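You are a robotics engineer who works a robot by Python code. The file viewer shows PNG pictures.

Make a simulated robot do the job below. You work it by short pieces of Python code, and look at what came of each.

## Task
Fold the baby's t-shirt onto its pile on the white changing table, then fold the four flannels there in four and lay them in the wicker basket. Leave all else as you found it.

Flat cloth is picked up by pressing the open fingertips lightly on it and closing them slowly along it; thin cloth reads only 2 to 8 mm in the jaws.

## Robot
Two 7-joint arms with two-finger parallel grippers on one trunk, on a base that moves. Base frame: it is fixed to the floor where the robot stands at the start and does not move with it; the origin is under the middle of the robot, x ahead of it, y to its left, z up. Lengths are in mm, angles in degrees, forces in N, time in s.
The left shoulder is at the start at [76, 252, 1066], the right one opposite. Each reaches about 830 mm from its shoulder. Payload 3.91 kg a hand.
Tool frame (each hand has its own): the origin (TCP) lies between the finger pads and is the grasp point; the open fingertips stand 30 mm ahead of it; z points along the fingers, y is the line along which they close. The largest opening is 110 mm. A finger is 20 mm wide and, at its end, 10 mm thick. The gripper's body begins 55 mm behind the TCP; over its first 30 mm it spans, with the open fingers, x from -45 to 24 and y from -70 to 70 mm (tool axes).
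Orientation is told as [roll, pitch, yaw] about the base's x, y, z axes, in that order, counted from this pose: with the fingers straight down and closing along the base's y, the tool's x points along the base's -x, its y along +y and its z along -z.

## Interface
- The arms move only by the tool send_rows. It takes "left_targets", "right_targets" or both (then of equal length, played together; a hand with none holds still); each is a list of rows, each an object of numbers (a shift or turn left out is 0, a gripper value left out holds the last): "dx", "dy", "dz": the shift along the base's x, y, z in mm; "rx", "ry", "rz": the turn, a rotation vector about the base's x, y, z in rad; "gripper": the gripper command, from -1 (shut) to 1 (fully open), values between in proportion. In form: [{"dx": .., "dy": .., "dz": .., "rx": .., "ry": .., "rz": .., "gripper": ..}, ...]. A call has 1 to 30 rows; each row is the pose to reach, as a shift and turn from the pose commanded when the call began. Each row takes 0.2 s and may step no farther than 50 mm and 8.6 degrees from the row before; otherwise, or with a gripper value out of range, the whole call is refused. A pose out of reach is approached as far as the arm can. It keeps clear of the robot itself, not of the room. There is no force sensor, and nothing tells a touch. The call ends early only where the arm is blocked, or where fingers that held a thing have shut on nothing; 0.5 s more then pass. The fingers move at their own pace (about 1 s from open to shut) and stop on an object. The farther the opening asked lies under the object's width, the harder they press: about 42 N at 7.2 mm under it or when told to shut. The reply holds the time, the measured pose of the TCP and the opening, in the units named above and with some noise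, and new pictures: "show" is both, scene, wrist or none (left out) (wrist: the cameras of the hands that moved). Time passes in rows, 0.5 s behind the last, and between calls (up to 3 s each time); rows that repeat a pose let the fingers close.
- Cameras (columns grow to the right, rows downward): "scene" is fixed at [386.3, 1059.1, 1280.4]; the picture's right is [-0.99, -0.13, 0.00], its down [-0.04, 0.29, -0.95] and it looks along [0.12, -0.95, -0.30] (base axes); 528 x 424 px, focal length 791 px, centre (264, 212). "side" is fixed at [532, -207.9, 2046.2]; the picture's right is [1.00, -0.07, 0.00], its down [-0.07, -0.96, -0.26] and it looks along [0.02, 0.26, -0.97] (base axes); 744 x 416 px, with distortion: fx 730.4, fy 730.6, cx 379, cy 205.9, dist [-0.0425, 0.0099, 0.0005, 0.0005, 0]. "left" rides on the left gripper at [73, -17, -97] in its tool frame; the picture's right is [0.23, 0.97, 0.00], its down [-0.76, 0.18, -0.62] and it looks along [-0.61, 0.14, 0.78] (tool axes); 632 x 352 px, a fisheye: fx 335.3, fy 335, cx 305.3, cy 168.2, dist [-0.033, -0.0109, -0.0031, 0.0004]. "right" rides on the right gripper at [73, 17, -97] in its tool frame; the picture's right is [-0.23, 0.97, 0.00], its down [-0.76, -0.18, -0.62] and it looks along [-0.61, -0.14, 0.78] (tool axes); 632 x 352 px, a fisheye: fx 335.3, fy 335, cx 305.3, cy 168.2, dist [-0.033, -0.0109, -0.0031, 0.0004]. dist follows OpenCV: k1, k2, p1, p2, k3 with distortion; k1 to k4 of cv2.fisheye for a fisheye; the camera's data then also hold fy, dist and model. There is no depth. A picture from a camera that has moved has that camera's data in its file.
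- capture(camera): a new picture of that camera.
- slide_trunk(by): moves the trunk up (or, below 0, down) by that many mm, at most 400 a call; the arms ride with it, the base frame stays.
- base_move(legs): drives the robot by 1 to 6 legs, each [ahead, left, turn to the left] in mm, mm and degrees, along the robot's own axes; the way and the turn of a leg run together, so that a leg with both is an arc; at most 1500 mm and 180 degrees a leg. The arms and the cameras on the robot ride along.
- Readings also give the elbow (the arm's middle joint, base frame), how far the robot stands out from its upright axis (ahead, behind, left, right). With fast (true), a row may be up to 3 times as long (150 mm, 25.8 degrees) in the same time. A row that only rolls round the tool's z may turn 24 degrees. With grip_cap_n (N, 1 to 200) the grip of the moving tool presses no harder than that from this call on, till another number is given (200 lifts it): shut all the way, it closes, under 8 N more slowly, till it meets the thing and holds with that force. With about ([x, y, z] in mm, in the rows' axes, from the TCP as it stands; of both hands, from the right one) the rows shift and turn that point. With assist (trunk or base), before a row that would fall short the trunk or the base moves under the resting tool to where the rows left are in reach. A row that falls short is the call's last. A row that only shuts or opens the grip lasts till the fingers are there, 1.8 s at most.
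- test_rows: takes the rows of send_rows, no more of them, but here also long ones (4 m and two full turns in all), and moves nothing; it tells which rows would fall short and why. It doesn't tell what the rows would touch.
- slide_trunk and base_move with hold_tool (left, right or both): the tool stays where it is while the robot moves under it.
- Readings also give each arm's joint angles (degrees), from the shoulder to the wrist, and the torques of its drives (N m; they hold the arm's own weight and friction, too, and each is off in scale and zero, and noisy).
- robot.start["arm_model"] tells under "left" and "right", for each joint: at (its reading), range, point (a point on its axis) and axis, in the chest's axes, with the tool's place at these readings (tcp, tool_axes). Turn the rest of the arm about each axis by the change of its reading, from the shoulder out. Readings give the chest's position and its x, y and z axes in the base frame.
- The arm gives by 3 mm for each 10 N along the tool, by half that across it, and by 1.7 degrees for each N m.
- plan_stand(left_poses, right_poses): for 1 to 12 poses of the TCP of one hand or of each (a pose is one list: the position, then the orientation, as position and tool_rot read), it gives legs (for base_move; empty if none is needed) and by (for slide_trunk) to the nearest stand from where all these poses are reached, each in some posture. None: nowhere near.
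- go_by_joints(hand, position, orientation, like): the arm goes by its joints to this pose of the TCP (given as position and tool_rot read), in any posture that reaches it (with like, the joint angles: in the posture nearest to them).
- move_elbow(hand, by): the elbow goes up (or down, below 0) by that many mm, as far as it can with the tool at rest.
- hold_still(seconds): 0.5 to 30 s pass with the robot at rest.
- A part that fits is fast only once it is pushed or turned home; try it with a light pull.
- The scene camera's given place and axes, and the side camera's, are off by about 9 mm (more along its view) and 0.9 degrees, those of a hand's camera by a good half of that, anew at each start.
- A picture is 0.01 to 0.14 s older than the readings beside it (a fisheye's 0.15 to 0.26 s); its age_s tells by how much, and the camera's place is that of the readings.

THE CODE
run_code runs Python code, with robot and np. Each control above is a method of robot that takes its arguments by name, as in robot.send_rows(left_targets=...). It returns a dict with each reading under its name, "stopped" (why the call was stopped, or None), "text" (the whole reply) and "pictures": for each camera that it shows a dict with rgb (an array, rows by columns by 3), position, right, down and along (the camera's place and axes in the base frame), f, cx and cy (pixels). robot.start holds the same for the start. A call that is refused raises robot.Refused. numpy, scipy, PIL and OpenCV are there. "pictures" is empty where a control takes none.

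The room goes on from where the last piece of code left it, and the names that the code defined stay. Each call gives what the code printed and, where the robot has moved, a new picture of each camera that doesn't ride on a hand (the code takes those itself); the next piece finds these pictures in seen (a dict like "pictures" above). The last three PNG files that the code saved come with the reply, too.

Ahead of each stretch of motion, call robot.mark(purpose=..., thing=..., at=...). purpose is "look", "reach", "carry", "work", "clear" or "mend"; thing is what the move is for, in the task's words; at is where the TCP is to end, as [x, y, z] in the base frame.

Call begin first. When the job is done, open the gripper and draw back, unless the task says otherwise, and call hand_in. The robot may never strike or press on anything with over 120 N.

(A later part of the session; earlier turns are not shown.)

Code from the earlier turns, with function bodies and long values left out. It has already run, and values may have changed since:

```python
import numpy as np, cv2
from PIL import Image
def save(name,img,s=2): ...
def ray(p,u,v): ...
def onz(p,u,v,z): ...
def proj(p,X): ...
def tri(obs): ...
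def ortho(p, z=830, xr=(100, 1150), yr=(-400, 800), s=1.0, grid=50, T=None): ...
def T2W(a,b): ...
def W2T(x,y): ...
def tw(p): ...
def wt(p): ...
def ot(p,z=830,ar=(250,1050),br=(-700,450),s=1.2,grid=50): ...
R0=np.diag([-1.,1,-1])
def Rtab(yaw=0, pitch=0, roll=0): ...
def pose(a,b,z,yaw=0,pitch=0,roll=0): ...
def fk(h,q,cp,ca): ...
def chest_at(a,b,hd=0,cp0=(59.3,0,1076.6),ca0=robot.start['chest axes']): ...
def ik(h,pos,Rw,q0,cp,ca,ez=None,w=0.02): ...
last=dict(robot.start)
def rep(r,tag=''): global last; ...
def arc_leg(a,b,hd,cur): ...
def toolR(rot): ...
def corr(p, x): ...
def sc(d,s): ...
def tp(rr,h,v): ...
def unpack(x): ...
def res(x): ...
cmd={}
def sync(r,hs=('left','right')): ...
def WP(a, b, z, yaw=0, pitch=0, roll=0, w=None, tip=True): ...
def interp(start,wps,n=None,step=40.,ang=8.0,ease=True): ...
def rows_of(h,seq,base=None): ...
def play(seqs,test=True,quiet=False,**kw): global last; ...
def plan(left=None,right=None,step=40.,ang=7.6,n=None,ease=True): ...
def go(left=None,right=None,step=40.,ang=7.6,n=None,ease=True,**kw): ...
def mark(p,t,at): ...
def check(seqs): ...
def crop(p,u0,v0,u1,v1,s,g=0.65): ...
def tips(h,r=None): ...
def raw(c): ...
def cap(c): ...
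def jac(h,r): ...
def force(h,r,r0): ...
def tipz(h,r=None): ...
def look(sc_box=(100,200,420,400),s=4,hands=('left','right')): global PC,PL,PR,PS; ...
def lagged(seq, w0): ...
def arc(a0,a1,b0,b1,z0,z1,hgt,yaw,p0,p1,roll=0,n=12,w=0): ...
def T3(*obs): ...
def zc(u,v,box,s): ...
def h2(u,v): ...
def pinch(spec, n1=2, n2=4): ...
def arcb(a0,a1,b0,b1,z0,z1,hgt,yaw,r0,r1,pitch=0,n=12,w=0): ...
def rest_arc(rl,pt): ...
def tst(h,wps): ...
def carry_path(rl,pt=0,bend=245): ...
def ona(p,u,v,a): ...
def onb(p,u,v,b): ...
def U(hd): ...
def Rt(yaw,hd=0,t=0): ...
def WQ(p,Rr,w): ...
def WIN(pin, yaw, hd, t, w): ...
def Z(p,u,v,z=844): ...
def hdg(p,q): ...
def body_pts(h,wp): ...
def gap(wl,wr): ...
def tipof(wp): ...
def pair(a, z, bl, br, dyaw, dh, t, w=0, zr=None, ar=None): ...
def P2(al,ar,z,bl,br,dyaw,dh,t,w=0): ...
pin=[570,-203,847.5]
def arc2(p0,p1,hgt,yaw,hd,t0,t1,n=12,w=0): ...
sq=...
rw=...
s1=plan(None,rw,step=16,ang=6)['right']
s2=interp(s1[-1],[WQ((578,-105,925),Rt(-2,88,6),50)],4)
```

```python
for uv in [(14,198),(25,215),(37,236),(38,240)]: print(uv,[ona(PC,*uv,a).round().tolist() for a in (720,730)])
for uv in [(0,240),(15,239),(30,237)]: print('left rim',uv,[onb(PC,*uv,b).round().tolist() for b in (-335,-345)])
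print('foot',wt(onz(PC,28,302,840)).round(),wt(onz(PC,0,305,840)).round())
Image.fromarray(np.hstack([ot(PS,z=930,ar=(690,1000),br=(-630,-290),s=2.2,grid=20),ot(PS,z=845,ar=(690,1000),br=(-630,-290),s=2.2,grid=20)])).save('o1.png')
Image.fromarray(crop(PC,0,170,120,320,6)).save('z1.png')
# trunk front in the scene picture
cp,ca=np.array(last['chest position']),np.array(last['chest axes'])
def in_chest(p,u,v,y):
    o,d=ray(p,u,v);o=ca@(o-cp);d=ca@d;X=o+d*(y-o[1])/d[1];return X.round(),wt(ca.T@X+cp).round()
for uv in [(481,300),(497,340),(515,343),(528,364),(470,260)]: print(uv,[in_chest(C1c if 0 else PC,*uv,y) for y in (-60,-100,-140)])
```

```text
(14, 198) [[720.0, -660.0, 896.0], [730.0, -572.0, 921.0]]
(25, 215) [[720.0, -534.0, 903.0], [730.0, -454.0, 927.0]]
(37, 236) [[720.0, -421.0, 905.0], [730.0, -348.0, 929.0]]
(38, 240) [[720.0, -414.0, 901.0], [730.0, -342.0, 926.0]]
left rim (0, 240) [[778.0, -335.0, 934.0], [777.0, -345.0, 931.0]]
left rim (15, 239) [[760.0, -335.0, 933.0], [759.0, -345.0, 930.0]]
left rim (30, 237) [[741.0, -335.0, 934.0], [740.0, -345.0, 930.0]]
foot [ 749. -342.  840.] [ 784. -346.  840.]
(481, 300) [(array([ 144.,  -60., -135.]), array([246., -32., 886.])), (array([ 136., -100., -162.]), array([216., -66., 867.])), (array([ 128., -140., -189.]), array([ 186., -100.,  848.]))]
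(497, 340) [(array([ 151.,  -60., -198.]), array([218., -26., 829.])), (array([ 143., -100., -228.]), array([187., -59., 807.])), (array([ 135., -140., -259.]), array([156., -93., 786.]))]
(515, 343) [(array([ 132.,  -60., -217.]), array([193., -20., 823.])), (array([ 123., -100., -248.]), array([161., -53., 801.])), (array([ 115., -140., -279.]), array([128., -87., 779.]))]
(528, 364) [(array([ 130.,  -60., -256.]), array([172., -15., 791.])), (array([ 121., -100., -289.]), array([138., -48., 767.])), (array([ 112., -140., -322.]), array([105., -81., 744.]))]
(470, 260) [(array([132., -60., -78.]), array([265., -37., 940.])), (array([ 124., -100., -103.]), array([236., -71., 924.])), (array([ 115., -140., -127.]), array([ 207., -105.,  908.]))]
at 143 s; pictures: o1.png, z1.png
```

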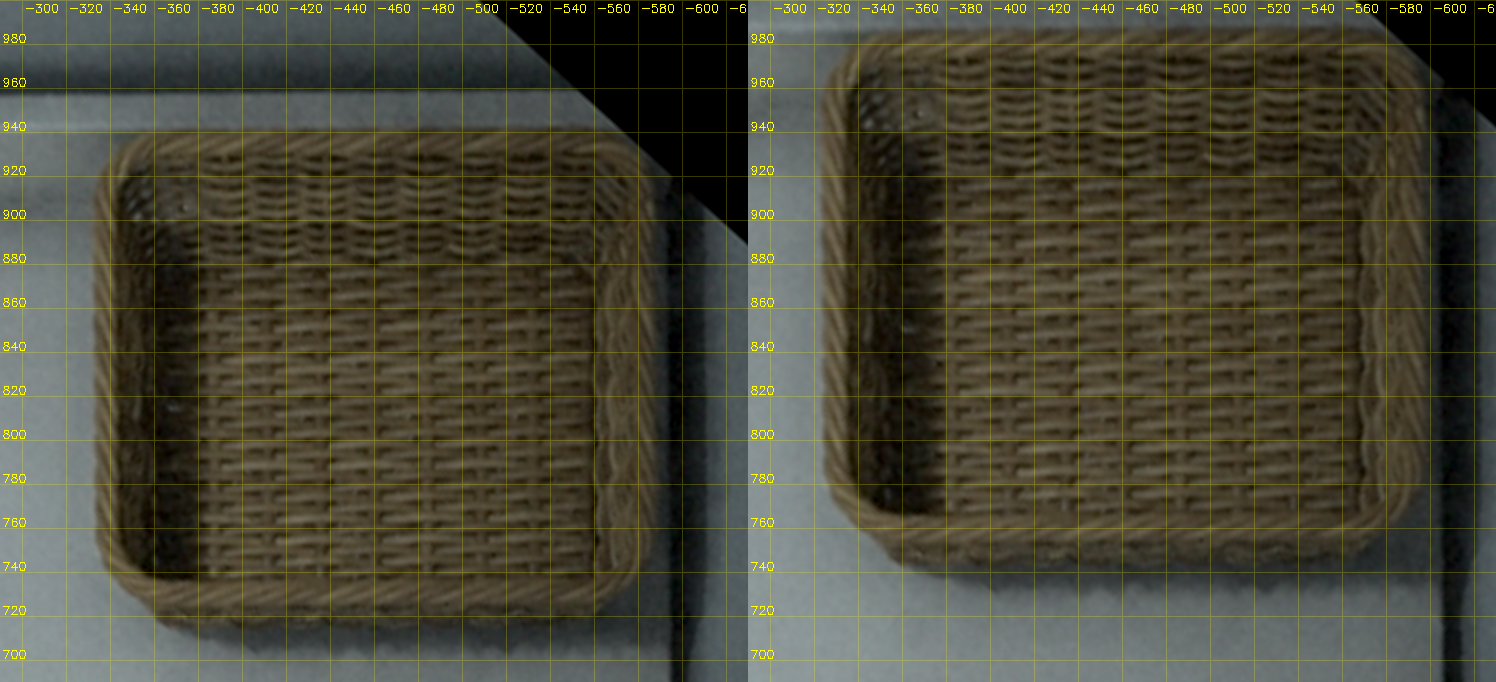

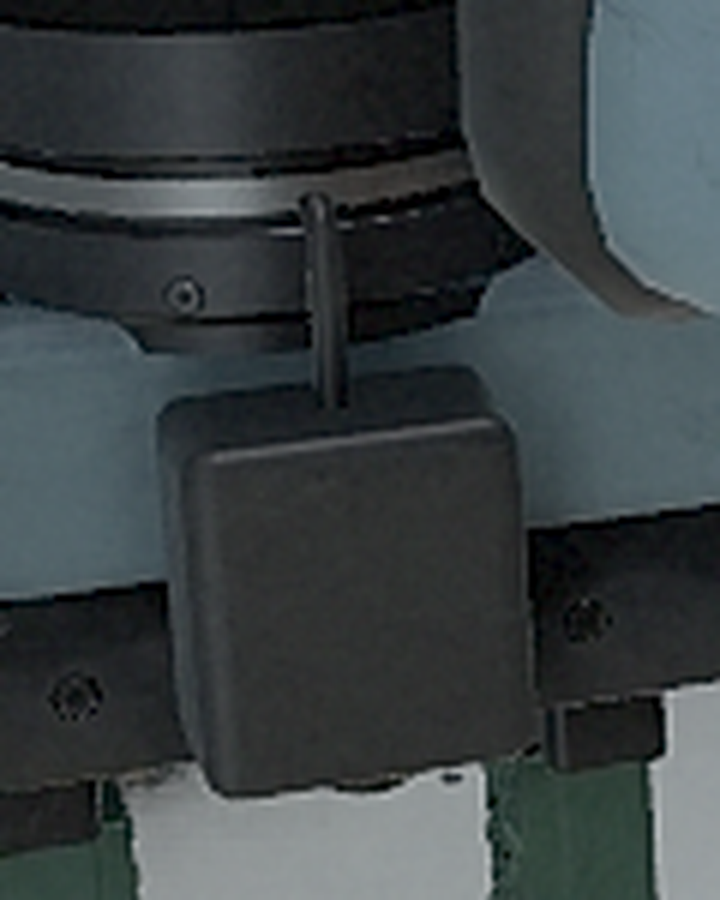

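```python
pin=[578,-78,857]
mark('reach','pink flannel',WIN(pin,-2,88,14,0))
r=go(None,[WIN([578,-79,885],-2,88,12,46),WIN(pin,-2,88,14,44)],step=20);print(tipz('right'),tips('right'))
r=play({'right':lagged(interp(cmd['right'],[WIN(pin,-2,88,14,0)],6,ease=False),44)});print(tipz('right'))
look(sc_box=(80,270,330,424),s=5,hands=('right',))
```

```text
t=144.3 stop=None
  left: T[800.0, 199.8, 1030.3] w=38.4 q=[138, 40, -89, 75, -81, 104, -41] el=[584, 405, 1142] tq=[25.79, -1.78, 9.23, -0.82, -0.14, 0.05]
  right: T[577.5, -106.3, 881.0] w=43.3 q=[125, 31, -93, 111, -83, 74, -112] el=[427, -422, 1078] tq=[15.5, 0.77, 6.88, 0.07, 0.08, -0.08]
851.8911282117201 [array([ 576.8, -124.9,  845.4]), array([578.7, -73.2, 858.3])]
 t=146.1 stop=None
  left: T[800.3, 199.6, 1029.8] w=38.4 q=[138, 40, -89, 75, -81, 103, -41] el=[583, 406, 1144] tq=[25.45, -1.78, 9.36, -0.82, -0.07, -0.03]
  right: T[578.0, -88.2, 886.2] w=8.4 q=[125, 28, -94, 110, -83, 74, -110] el=[437, -409, 1085] tq=[15.51, -0.55, 6.4, -0.52, 0.05, -0.14]
857.0911282117202
at 146 s; pictures: scene, side, right.png, z1.png
```

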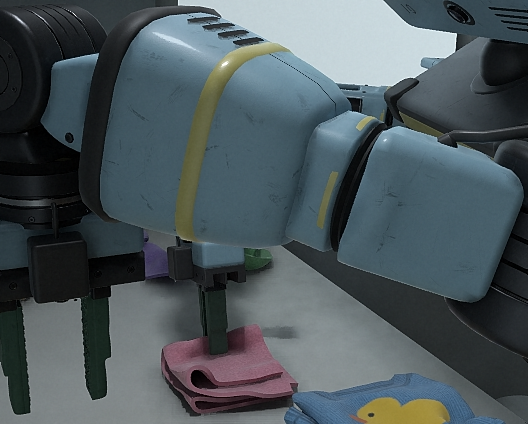

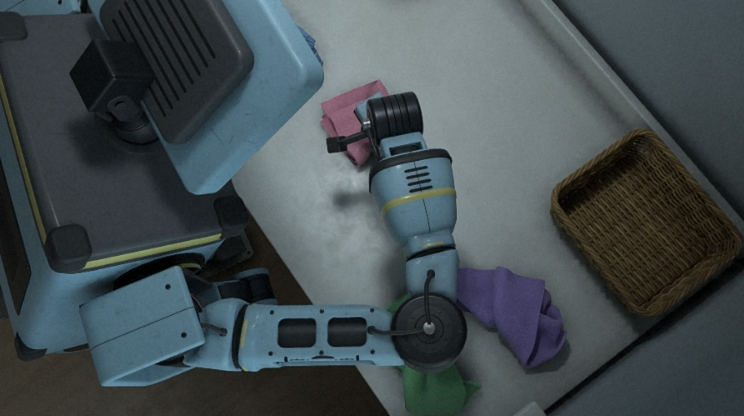

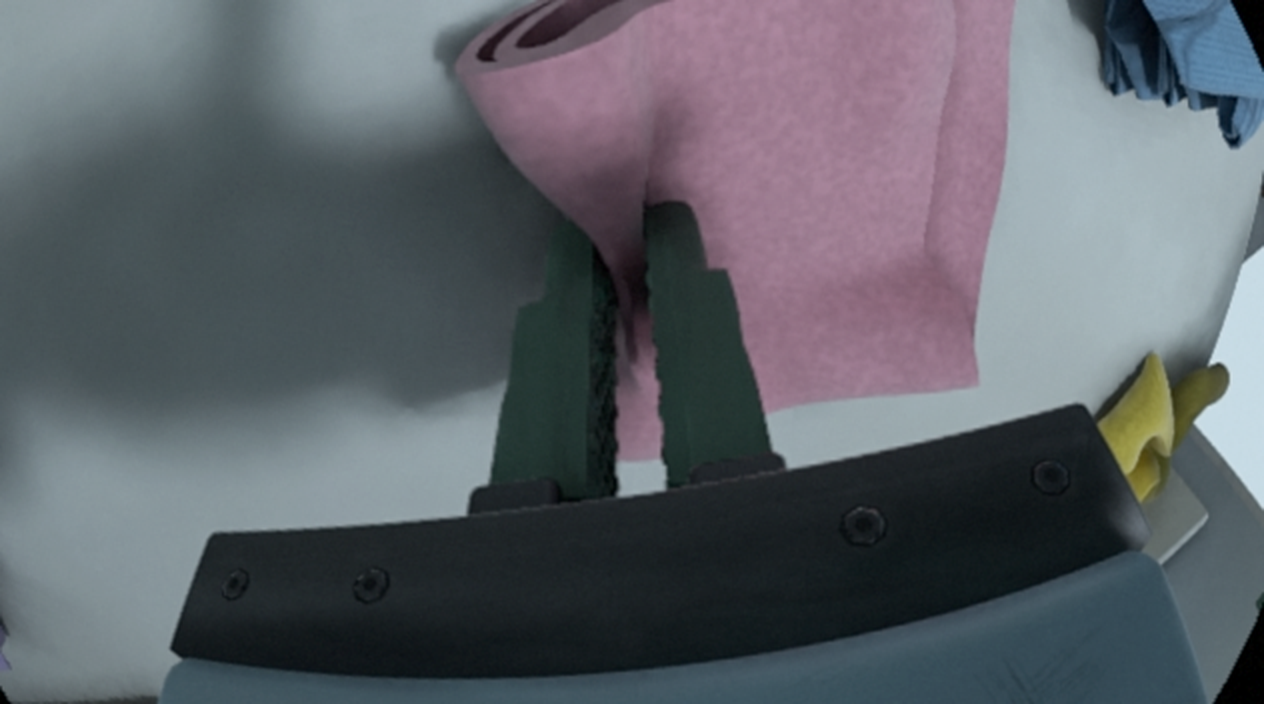

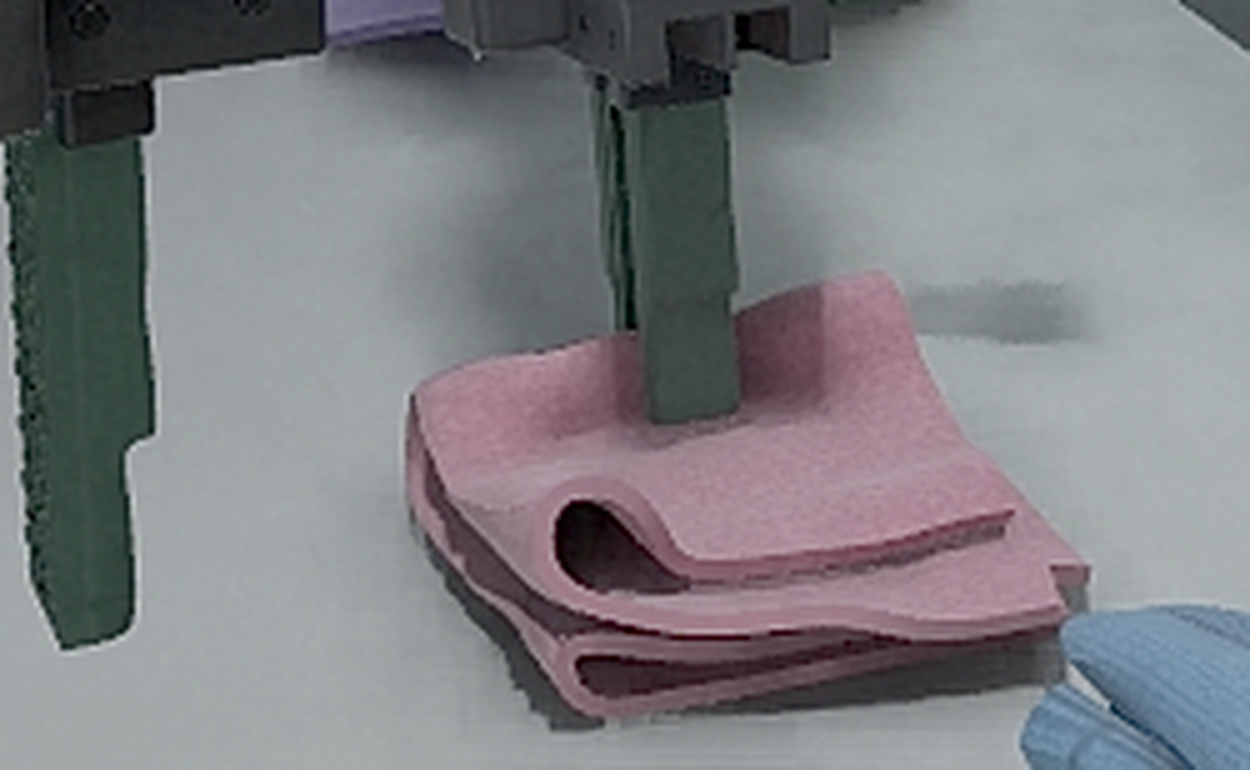

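```python
rw=[WQ((579,-74,900),Rt(-2,88,18),0),WQ((585,-60,955),Rt(-8,82,22),0),WQ((620,-120,1010),Rt(-35,55,25),0),WQ((680,-250,1050),Rt(-75,15,25),0)]
sq=plan(None,rw,step=30);check(sq)
mark('carry','pink flannel',(805,-503,876))
r=play(sq)
look(sc_box=(0,60,330,424),s=3,hands=('right',))
for stand in [(165,35,3),(170,30,5)]:
    cp_,ca_=chest_at(*stand);q=last['right_joint angles'];print(stand)
    for p,t in [((860,-503,1070),28),((870,-503,965),28),((830,-503,920),20),((805,-503,876),15),((780,-503,880),0)]:
        w_=WQ(p,Rt(-92,-2,t),0);q,e,el=ik('right',tw(w_[0]),w_[1],q,cp_,ca_);print(p,q.round(),round(e),el.round())
```

```text
right 13 err 0.0 q [144, 43, -89, 99, -83, 81, -60] elbow b -465.0 -412.0 z 1092.0 end [ 360. -465. 1171.]
every row is in reach
 t=149.2 stop=None
  left: T[800.4, 199.9, 1029.9] w=38.4 q=[139, 40, -90, 75, -80, 103, -41] el=[583, 406, 1144] tq=[25.76, -1.87, 8.88, -0.7, -0.08, 0.06]
  right: T[668.2, -253.7, 1077.3] w=7.6 q=[145, 42, -90, 98, -83, 81, -60] el=[361, -464, 1171] tq=[15.56, -2.16, 6.94, -2.34, -0.27, -0.47]
(165, 35, 3)
(860, -503, 1070) [146.  53. -94.  47. -89.  83. -92.] 0 [ 472. -450. 1155.]
(870, -503, 965) [136.  58. -96.  55. -88.  71. -88.] 0 [ 463. -469. 1110.]
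(830, -503, 920) [134.  62. -98.  62. -88.  75. -86.] 0 [ 448. -483. 1099.]
(805, -503, 876) [ 131.   64. -100.   65.  -87.   75.  -84.] 0 [ 440. -490. 1087.]
(780, -503, 880) [ 131.   57. -101.   52.  -84.   90.  -90.] 0 [ 474. -463. 1094.]
(170, 30, 5)
(860, -503, 1070) [147.  58. -94.  53. -90.  84. -89.] 0 [ 472. -465. 1150.]
(870, -503, 965) [137.  63. -97.  61. -90.  71. -85.] 0 [ 463. -483. 1108.]
(830, -503, 920) [135.  67. -99.  67. -89.  75. -83.] 0 [ 448. -494. 1097.]
(805, -503, 876) [ 132.   69. -101.   70.  -88.   75.  -82.] 0 [ 439. -500. 1086.]
(780, -503, 880) [ 133.   62. -102.   58.  -84.   91.  -87.] 0 [ 472. -477. 1094.]
at 150 s; pictures: scene, side, right.png, z1.png
```

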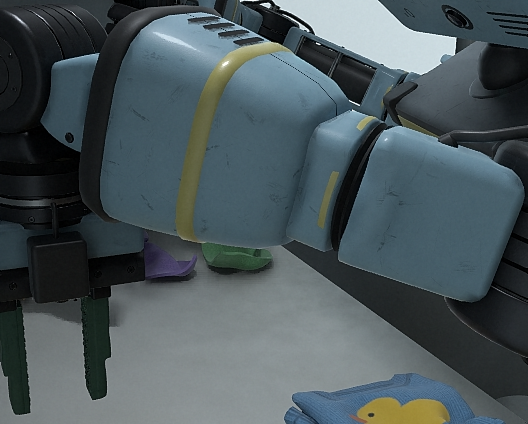

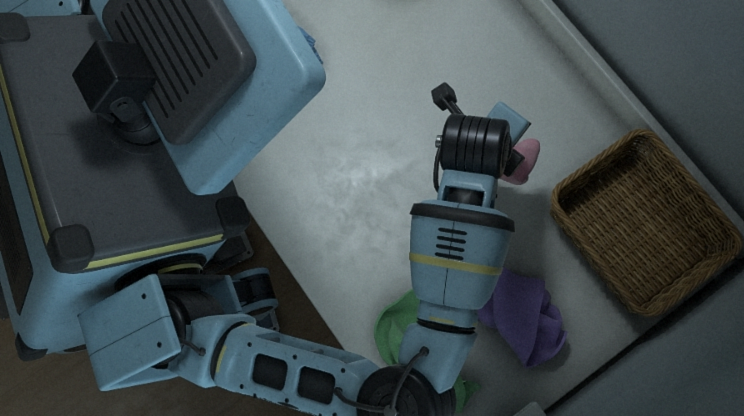

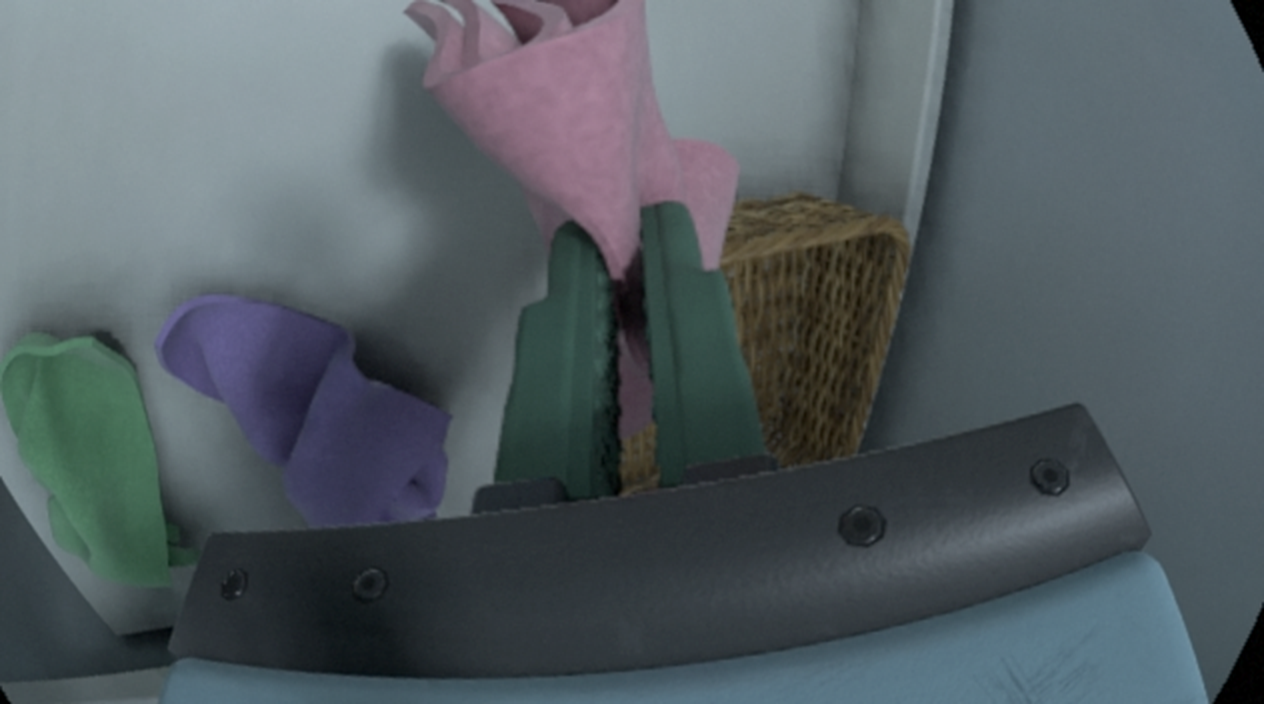

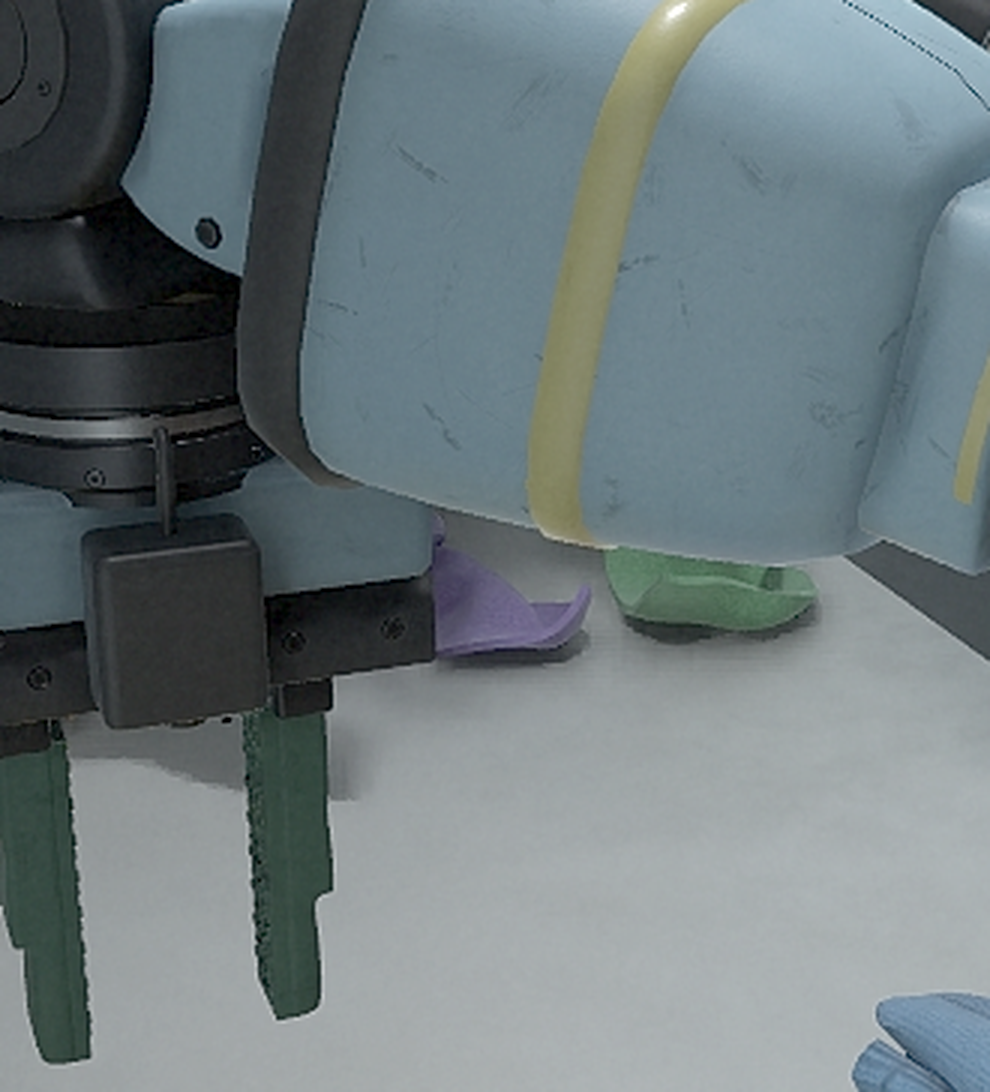

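```python
leg=arc_leg(163,30,3,last['robot x, y, heading']);print(leg)
mark('carry','pink flannel',(770,-110,1050))
r=robot.base_move(legs=[leg]);rep(r);print(r['robot x, y, heading'],wt([*r['robot x, y, heading'][:2],0]))
sync(r)
look(sc_box=(0,60,330,424),s=3)
```

```text
[11.482396693142286, -20.65797478447417, 16.2]
 t=151.2 stop=None
  left: T[742.6, 353.5, 1030.0] w=38.4 q=[139, 40, -90, 75, -80, 103, -41] el=[475, 491, 1144] tq=[25.51, -2.15, 8.46, -1.18, -0.22, 0.11]
  right: T[741.9, -118.7, 1076.4] w=7.6 q=[145, 43, -90, 99, -83, 81, -60] el=[505, -408, 1170] tq=[16.53, -1.16, 7.65, -2.3, -0.13, -0.41]
[122.6, 108.4, 34.6] [161.17252857  28.36786978   0.        ]
at 152 s; pictures: scene, side, left.png, right.png, z1.png
```

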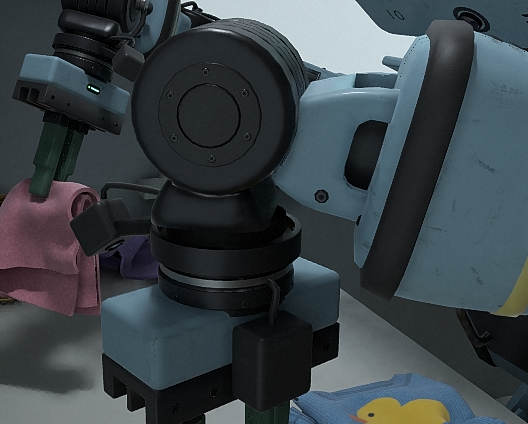

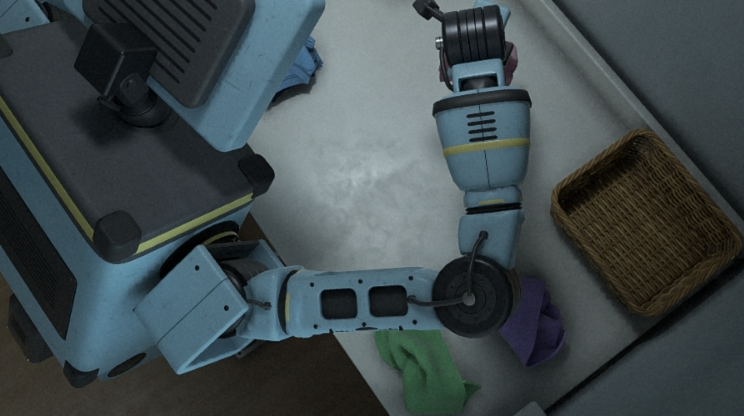

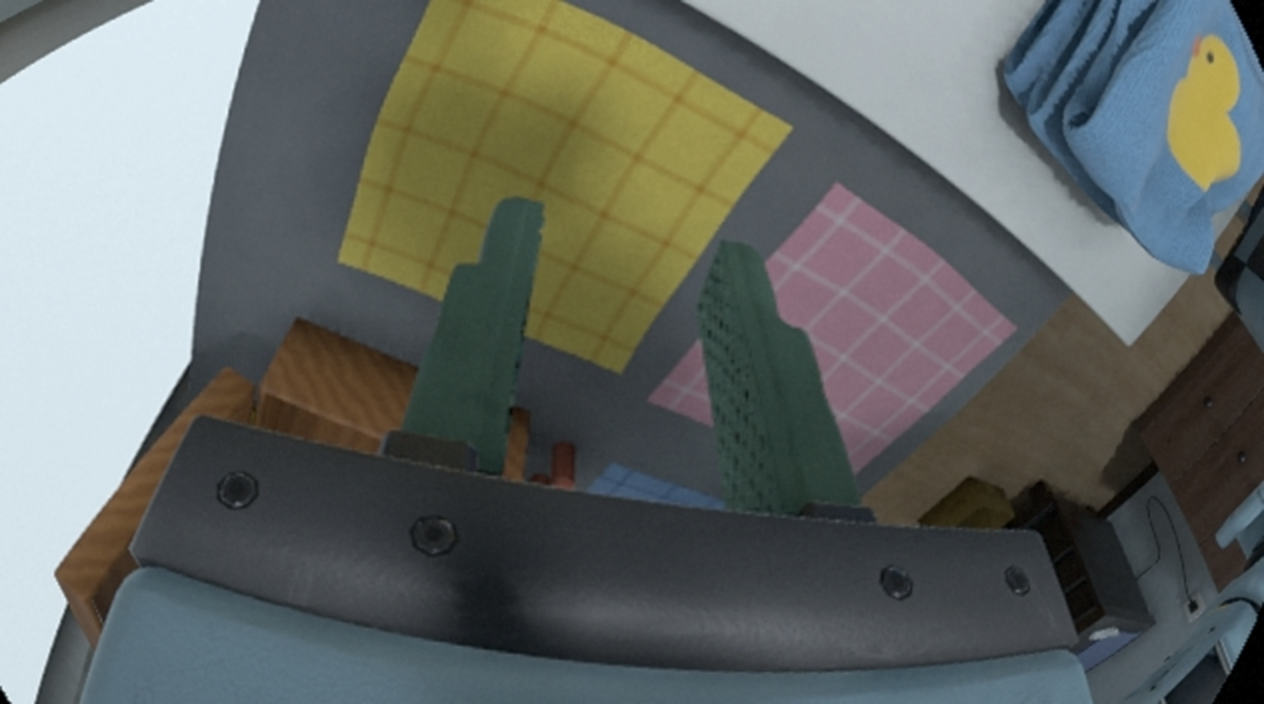

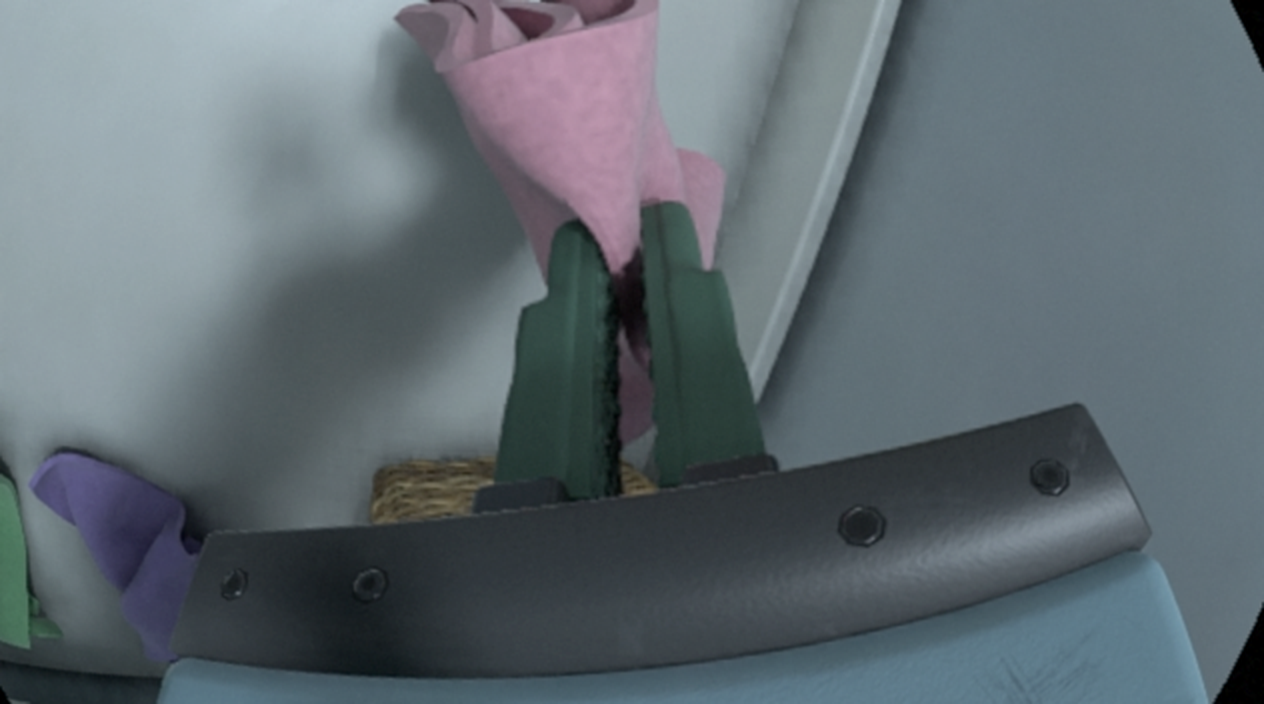

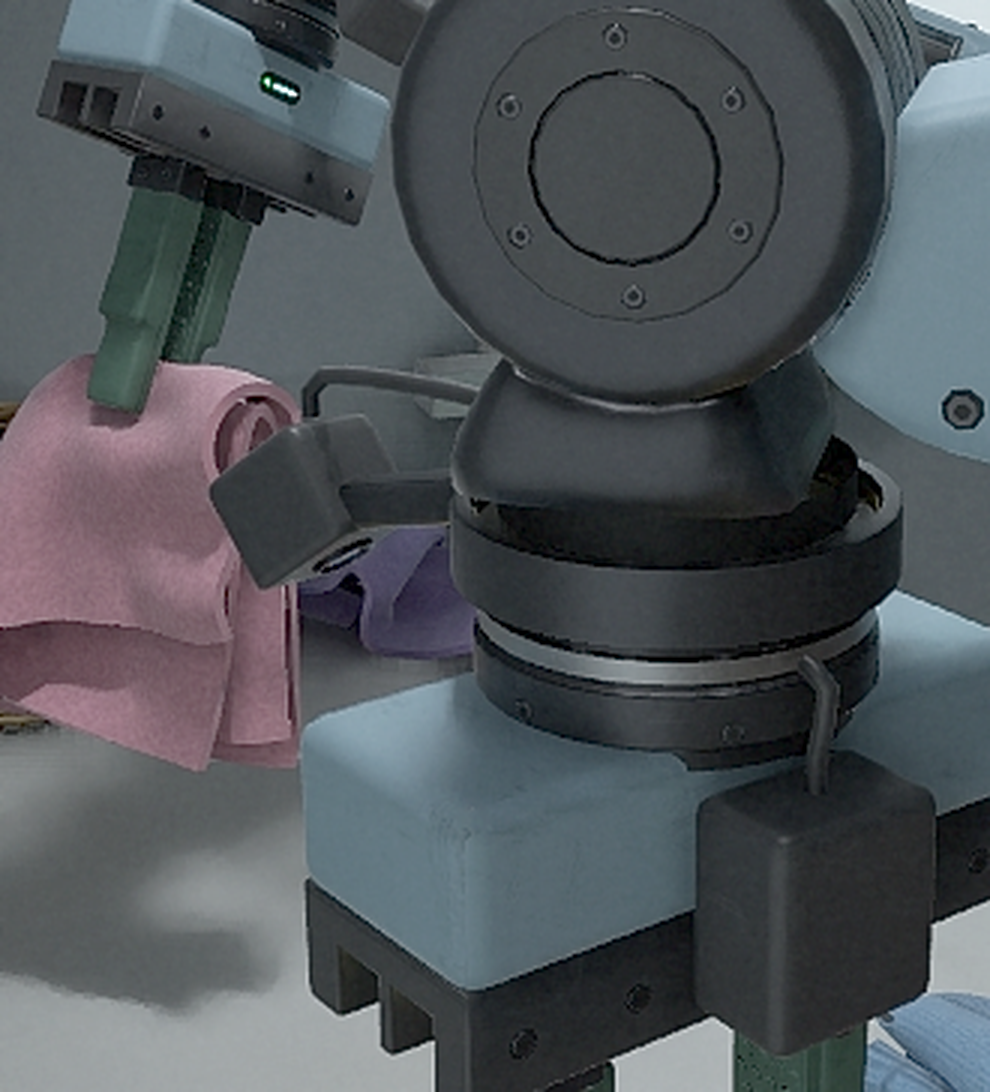

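```python
tipR=wt(tp(last,'right',(0,0,30)));print(tipR.round())
X=T3((PC,99,316),(PR,*h2(397,17)))
X2=T3((PC,99,200),(PR,*h2(440,72)))
def in_tool(h,X): return (toolR(last[h+'_tool_rot']).T@(tw(X)-tp(last,h,(0,0,30)))).round()
print(X-tipR,X2-tipR,last['right_tool_rot'])
Image.fromarray(crop(PR,170,0,400,240,4.5)).save('z2.png')
Image.fromarray(crop(PC,0,160,130,340,6)).save('z1.png')
```

```text
[ 753. -112. 1049.]
[710.4 -77.  926. ] [0.5, 0.5]
[ 704.   -81.5 1050. ] [0.3, 0.3]
[ -42.32392349   35.08027142 -123.23738978] [-48.71265287  30.61896995   0.77895757] [25.1, 0.2, -27.4]
at 152 s; pictures: z2.png, z1.png
```

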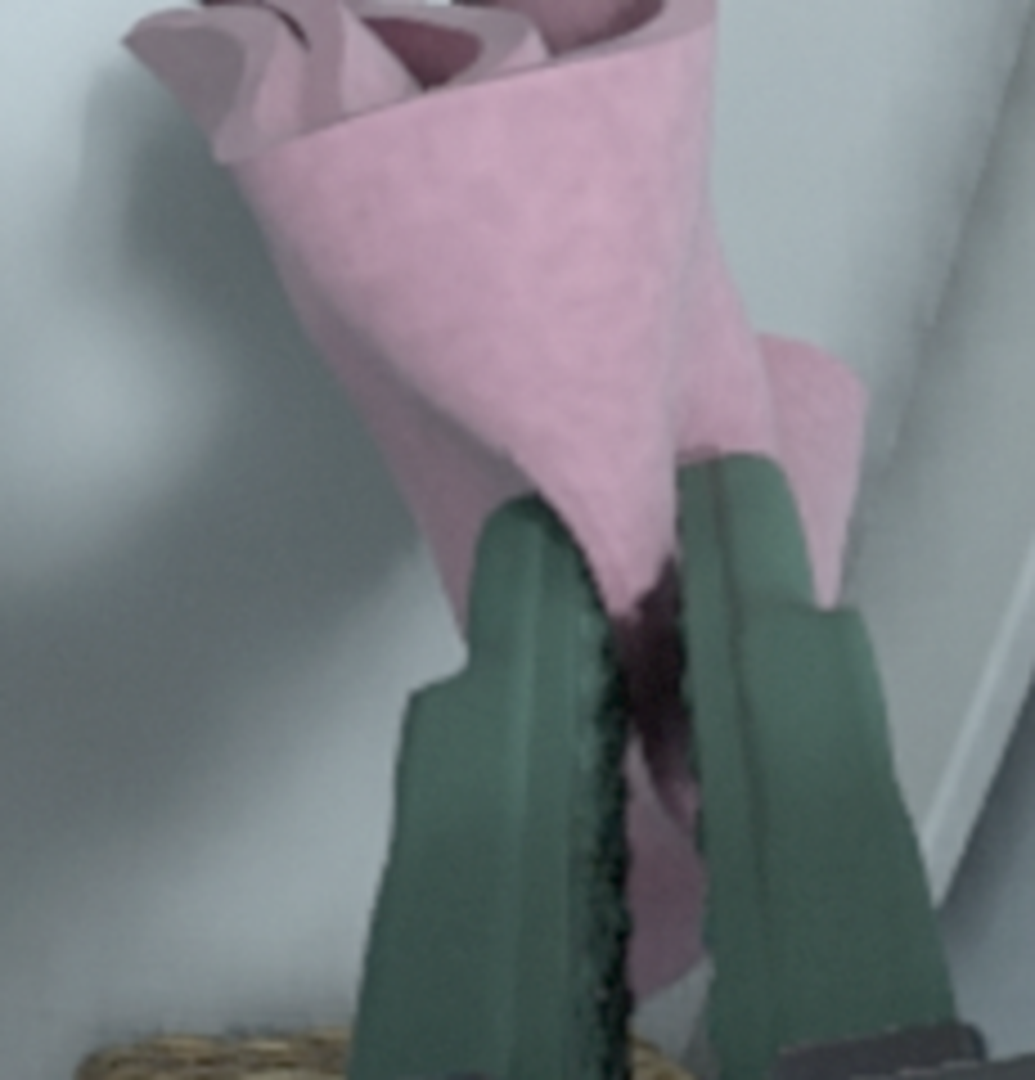

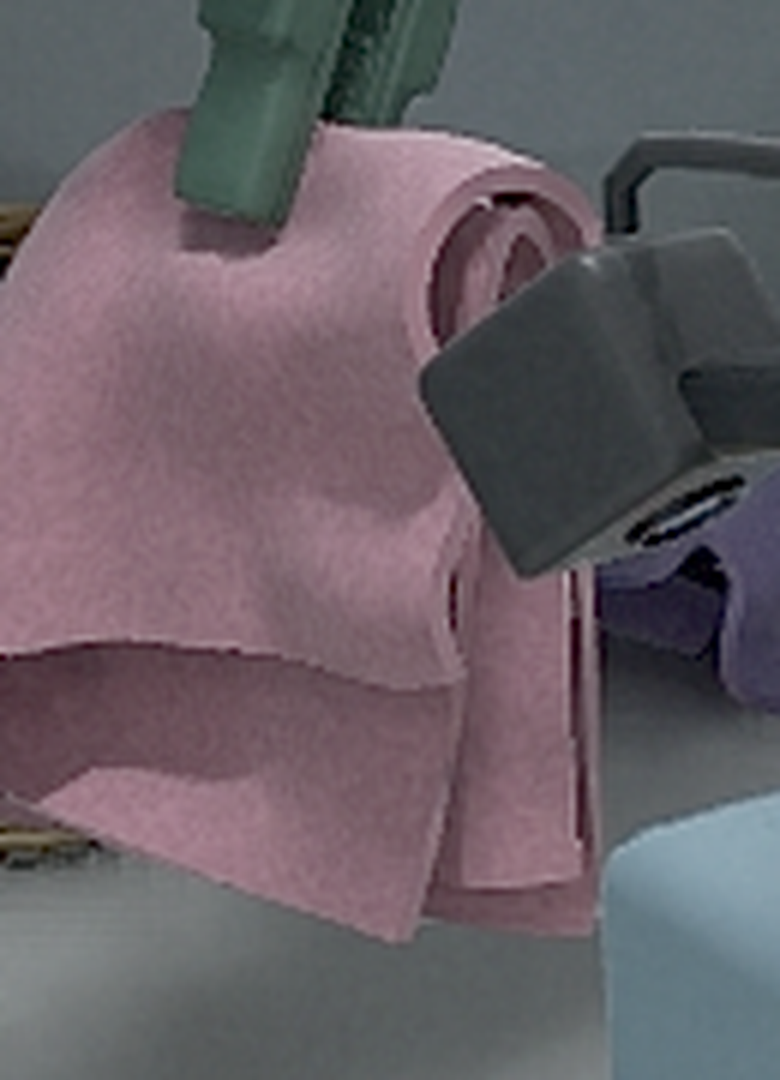

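```python
def BK(a,b,z,t,yaw=-92,w=0): return WQ((a,b,z),Rt(yaw,-2,t),w)
rw1=[WQ((800,-300,1075),Rt(-78,12,28),0),BK(868,-470,1072,30),BK(886,-500,1030,31),BK(888,-500,985,31)]
rw2=[BK(868,-500,971,29),BK(840,-500,957,25),BK(816,-500,930,20),BK(805,-500,900,16),BK(802,-500,878,15)]
s1=plan(None,rw1,step=34)['right'];s2=interp(s1[-1],rw2,10)
lw=[WQ((820,250,1000),Rt(100),40)]
sq={'right':s1+s2,'left':interp(cmd['left'],lw,len(s1+s2))};check(sq)
def rim_gap(wp):
    p,Rr,w=wp;M=Rr.as_matrix()@R0;o=tw(p);g=[]
    ptsb=[(x,y,-55) for x in(-24,24) for y in np.linspace(-70,70,15)]+[(-45,y,-55) for y in(-20,0,20)]+[(x,s*(w/2+14),z) for x in(-10,10) for s in(-1,1) for z in np.linspace(-55,30,8)]
    for v in ptsb:
        a,b,z=wt(o+M@np.array(v,float))
        da=min(abs(a-731),abs(a-935)) if -590<b<-330 else 99;db=min(abs(b+340),abs(b+580)) if 720<a<945 else 99
        g.append(np.hypot(min(da,db),max(z-925,0))-7)
    return round(min(g))
print([rim_gap(w_) for w_ in sq['right']])
mark('carry','pink flannel',rw2[-1])
r=play(sq)
look(sc_box=None,hands=('right',))
Image.fromarray(crop(PS,520,110,744,330,4.5)).save('z2.png')
```

```text
right 24 err 0.0 q [130, 64, -98, 67, -88, 76, -83] elbow b -496.0 -422.0 z 1086.0 end [ 436. -495. 1086.]
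left 24 err 0.0 q [137, 15, -91, 44, -82, 102, -53] elbow b 359.0 487.0 z 1144.0 end [ 540.  359. 1150.]
every row is in reach
[152, 156, 161, 159, 146, 138, 136, 140, 151, 159, 150, 120, 94, 69, 67, 69, 71, 68, 64, 55, 46, 36, 25, 14]
 t=158.2 stop=None
  left: T[819.2, 249.8, 1030.0] w=38.4 q=[137, 15, -90, 45, -83, 102, -52] el=[539, 360, 1149] tq=[28.97, 0.95, 6.03, -0.54, -0.1, 0.04]
  right: T[793.6, -499.8, 907.6] w=7.6 q=[130, 64, -98, 67, -89, 76, -82] el=[436, -496, 1085] tq=[13.15, -1.79, 6.42, 0.29, 0.1, -0.18]
at 158 s; pictures: scene, side, right.png, z2.png
```

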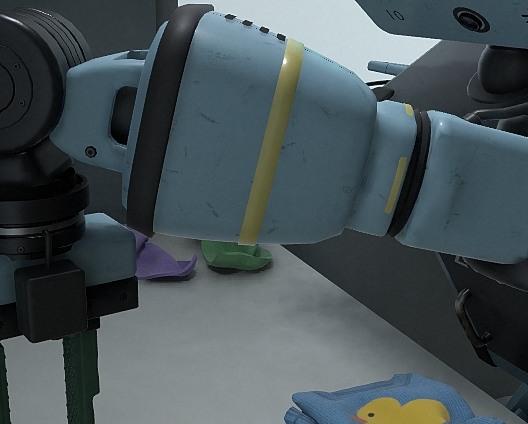

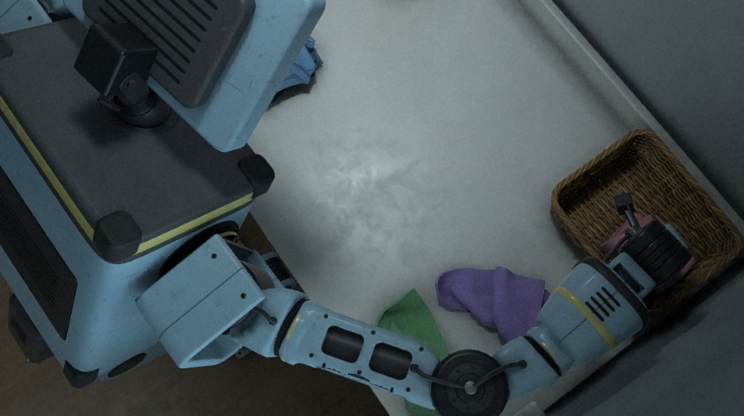

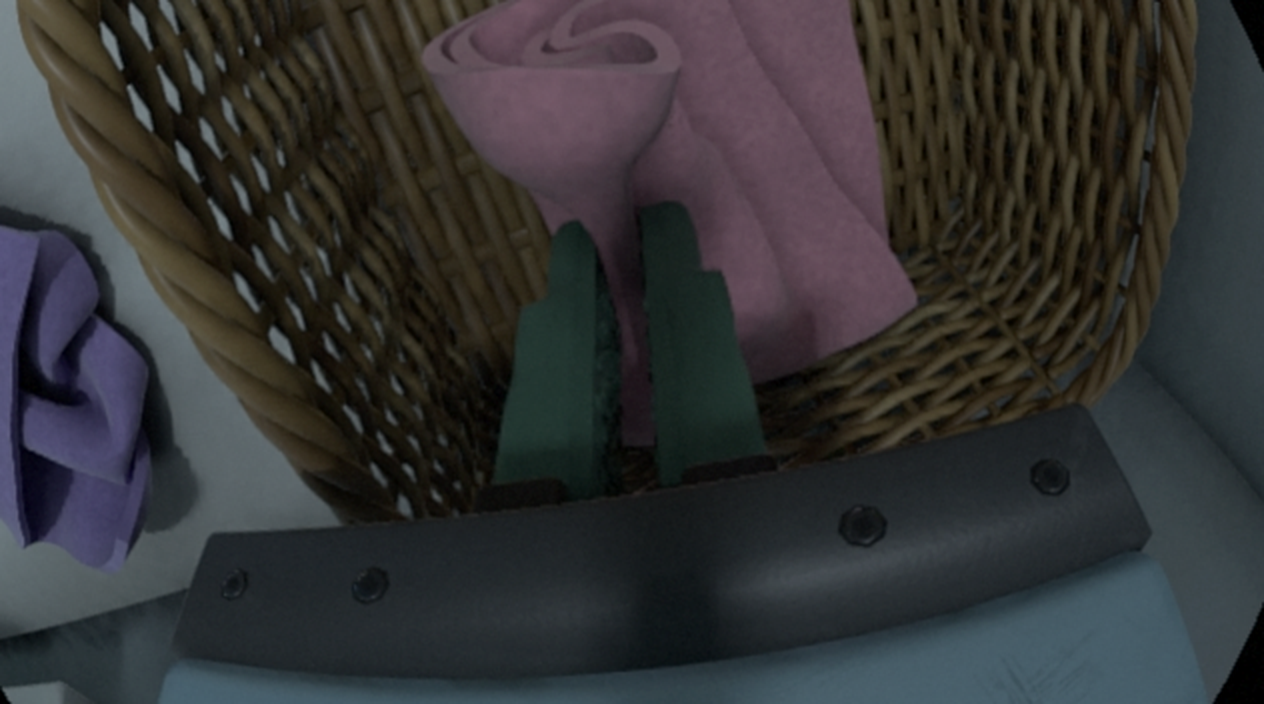

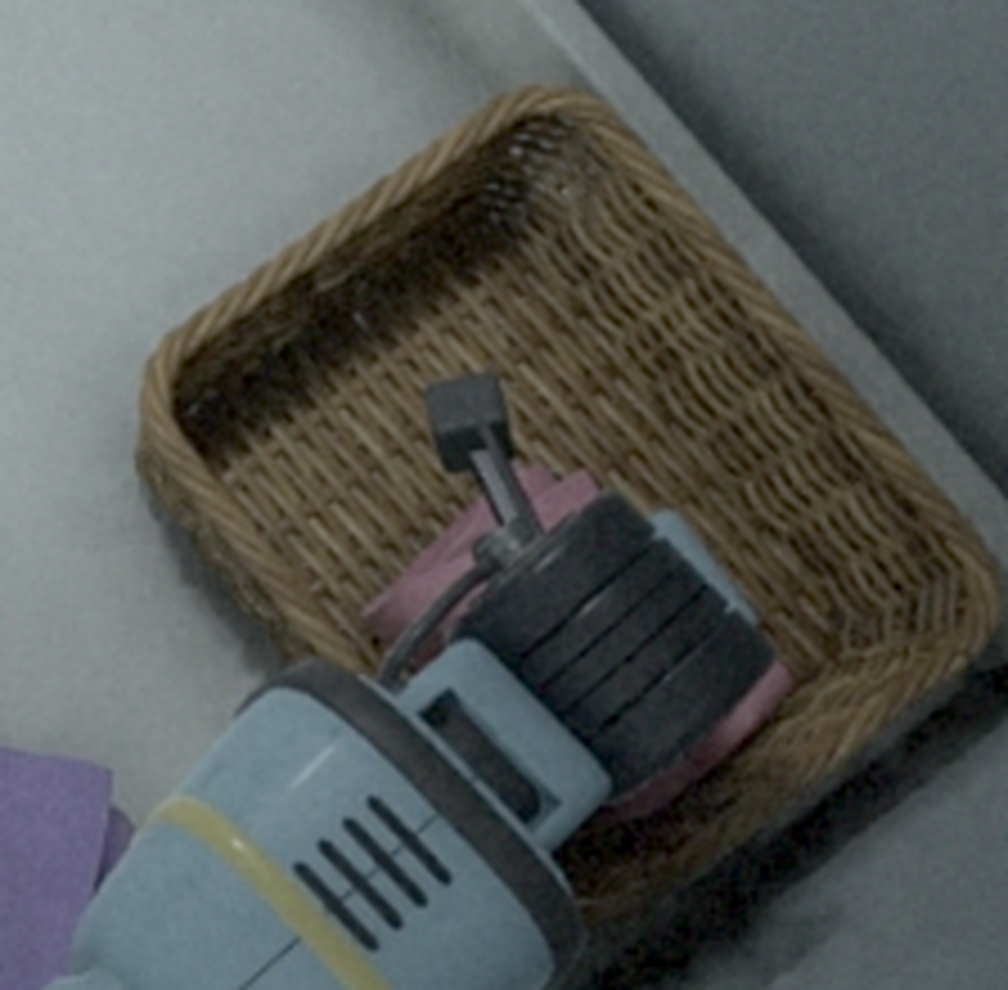

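```python
Image.fromarray(ot(PR,z=858,ar=(720,950),br=(-600,-380),s=3.5,grid=20)).save('o1.png')
rw=[BK(788,-500,877,10),BK(785,-500,878,8,w=24),BK(775,-500,880,2,w=28),BK(772,-500,905,0,w=28),BK(775,-490,960,2,w=30)]
s1=plan(None,rw,step=14,ang=4)['right'];s2=interp(s1[-1],[WQ((760,-400,1010),Rt(-92,-2,4),36)],4)
print([rim_gap(w_) for w_ in s1+s2]);check({'right':s1+s2})
mark('clear','pink flannel',s2[-1])
r=play({'right':s1+s2})
look(sc_box=None,hands=('right',))
Image.fromarray(crop(PS,520,110,744,330,4.5)).save('z2.png')
```

```text
[18, 18, 10, 7, 6, 6, 6, 11, 20, 30, 39, 52, 65, 76]
right 14 err 0.0 q [144, 57, -95, 73, -84, 102, -69] elbow b -494.0 -469.0 z 1086.0 end [ 458. -470. 1141.]
every row is in reach
 t=161.6 stop=None
  left: T[819.3, 249.9, 1030.0] w=38.4 q=[137, 15, -90, 45, -83, 102, -52] el=[539, 360, 1149] tq=[29.64, 0.92, 6.03, -0.02, -0.09, 0.04]
  right: T[758.1, -399.8, 1040.1] w=36.5 q=[144, 57, -95, 73, -84, 102, -69] el=[457, -470, 1140] tq=[14.68, -4.74, 6.71, -1.09, 0.05, -0.11]
at 162 s; pictures: scene, side, o1.png, right.png, z2.png
```

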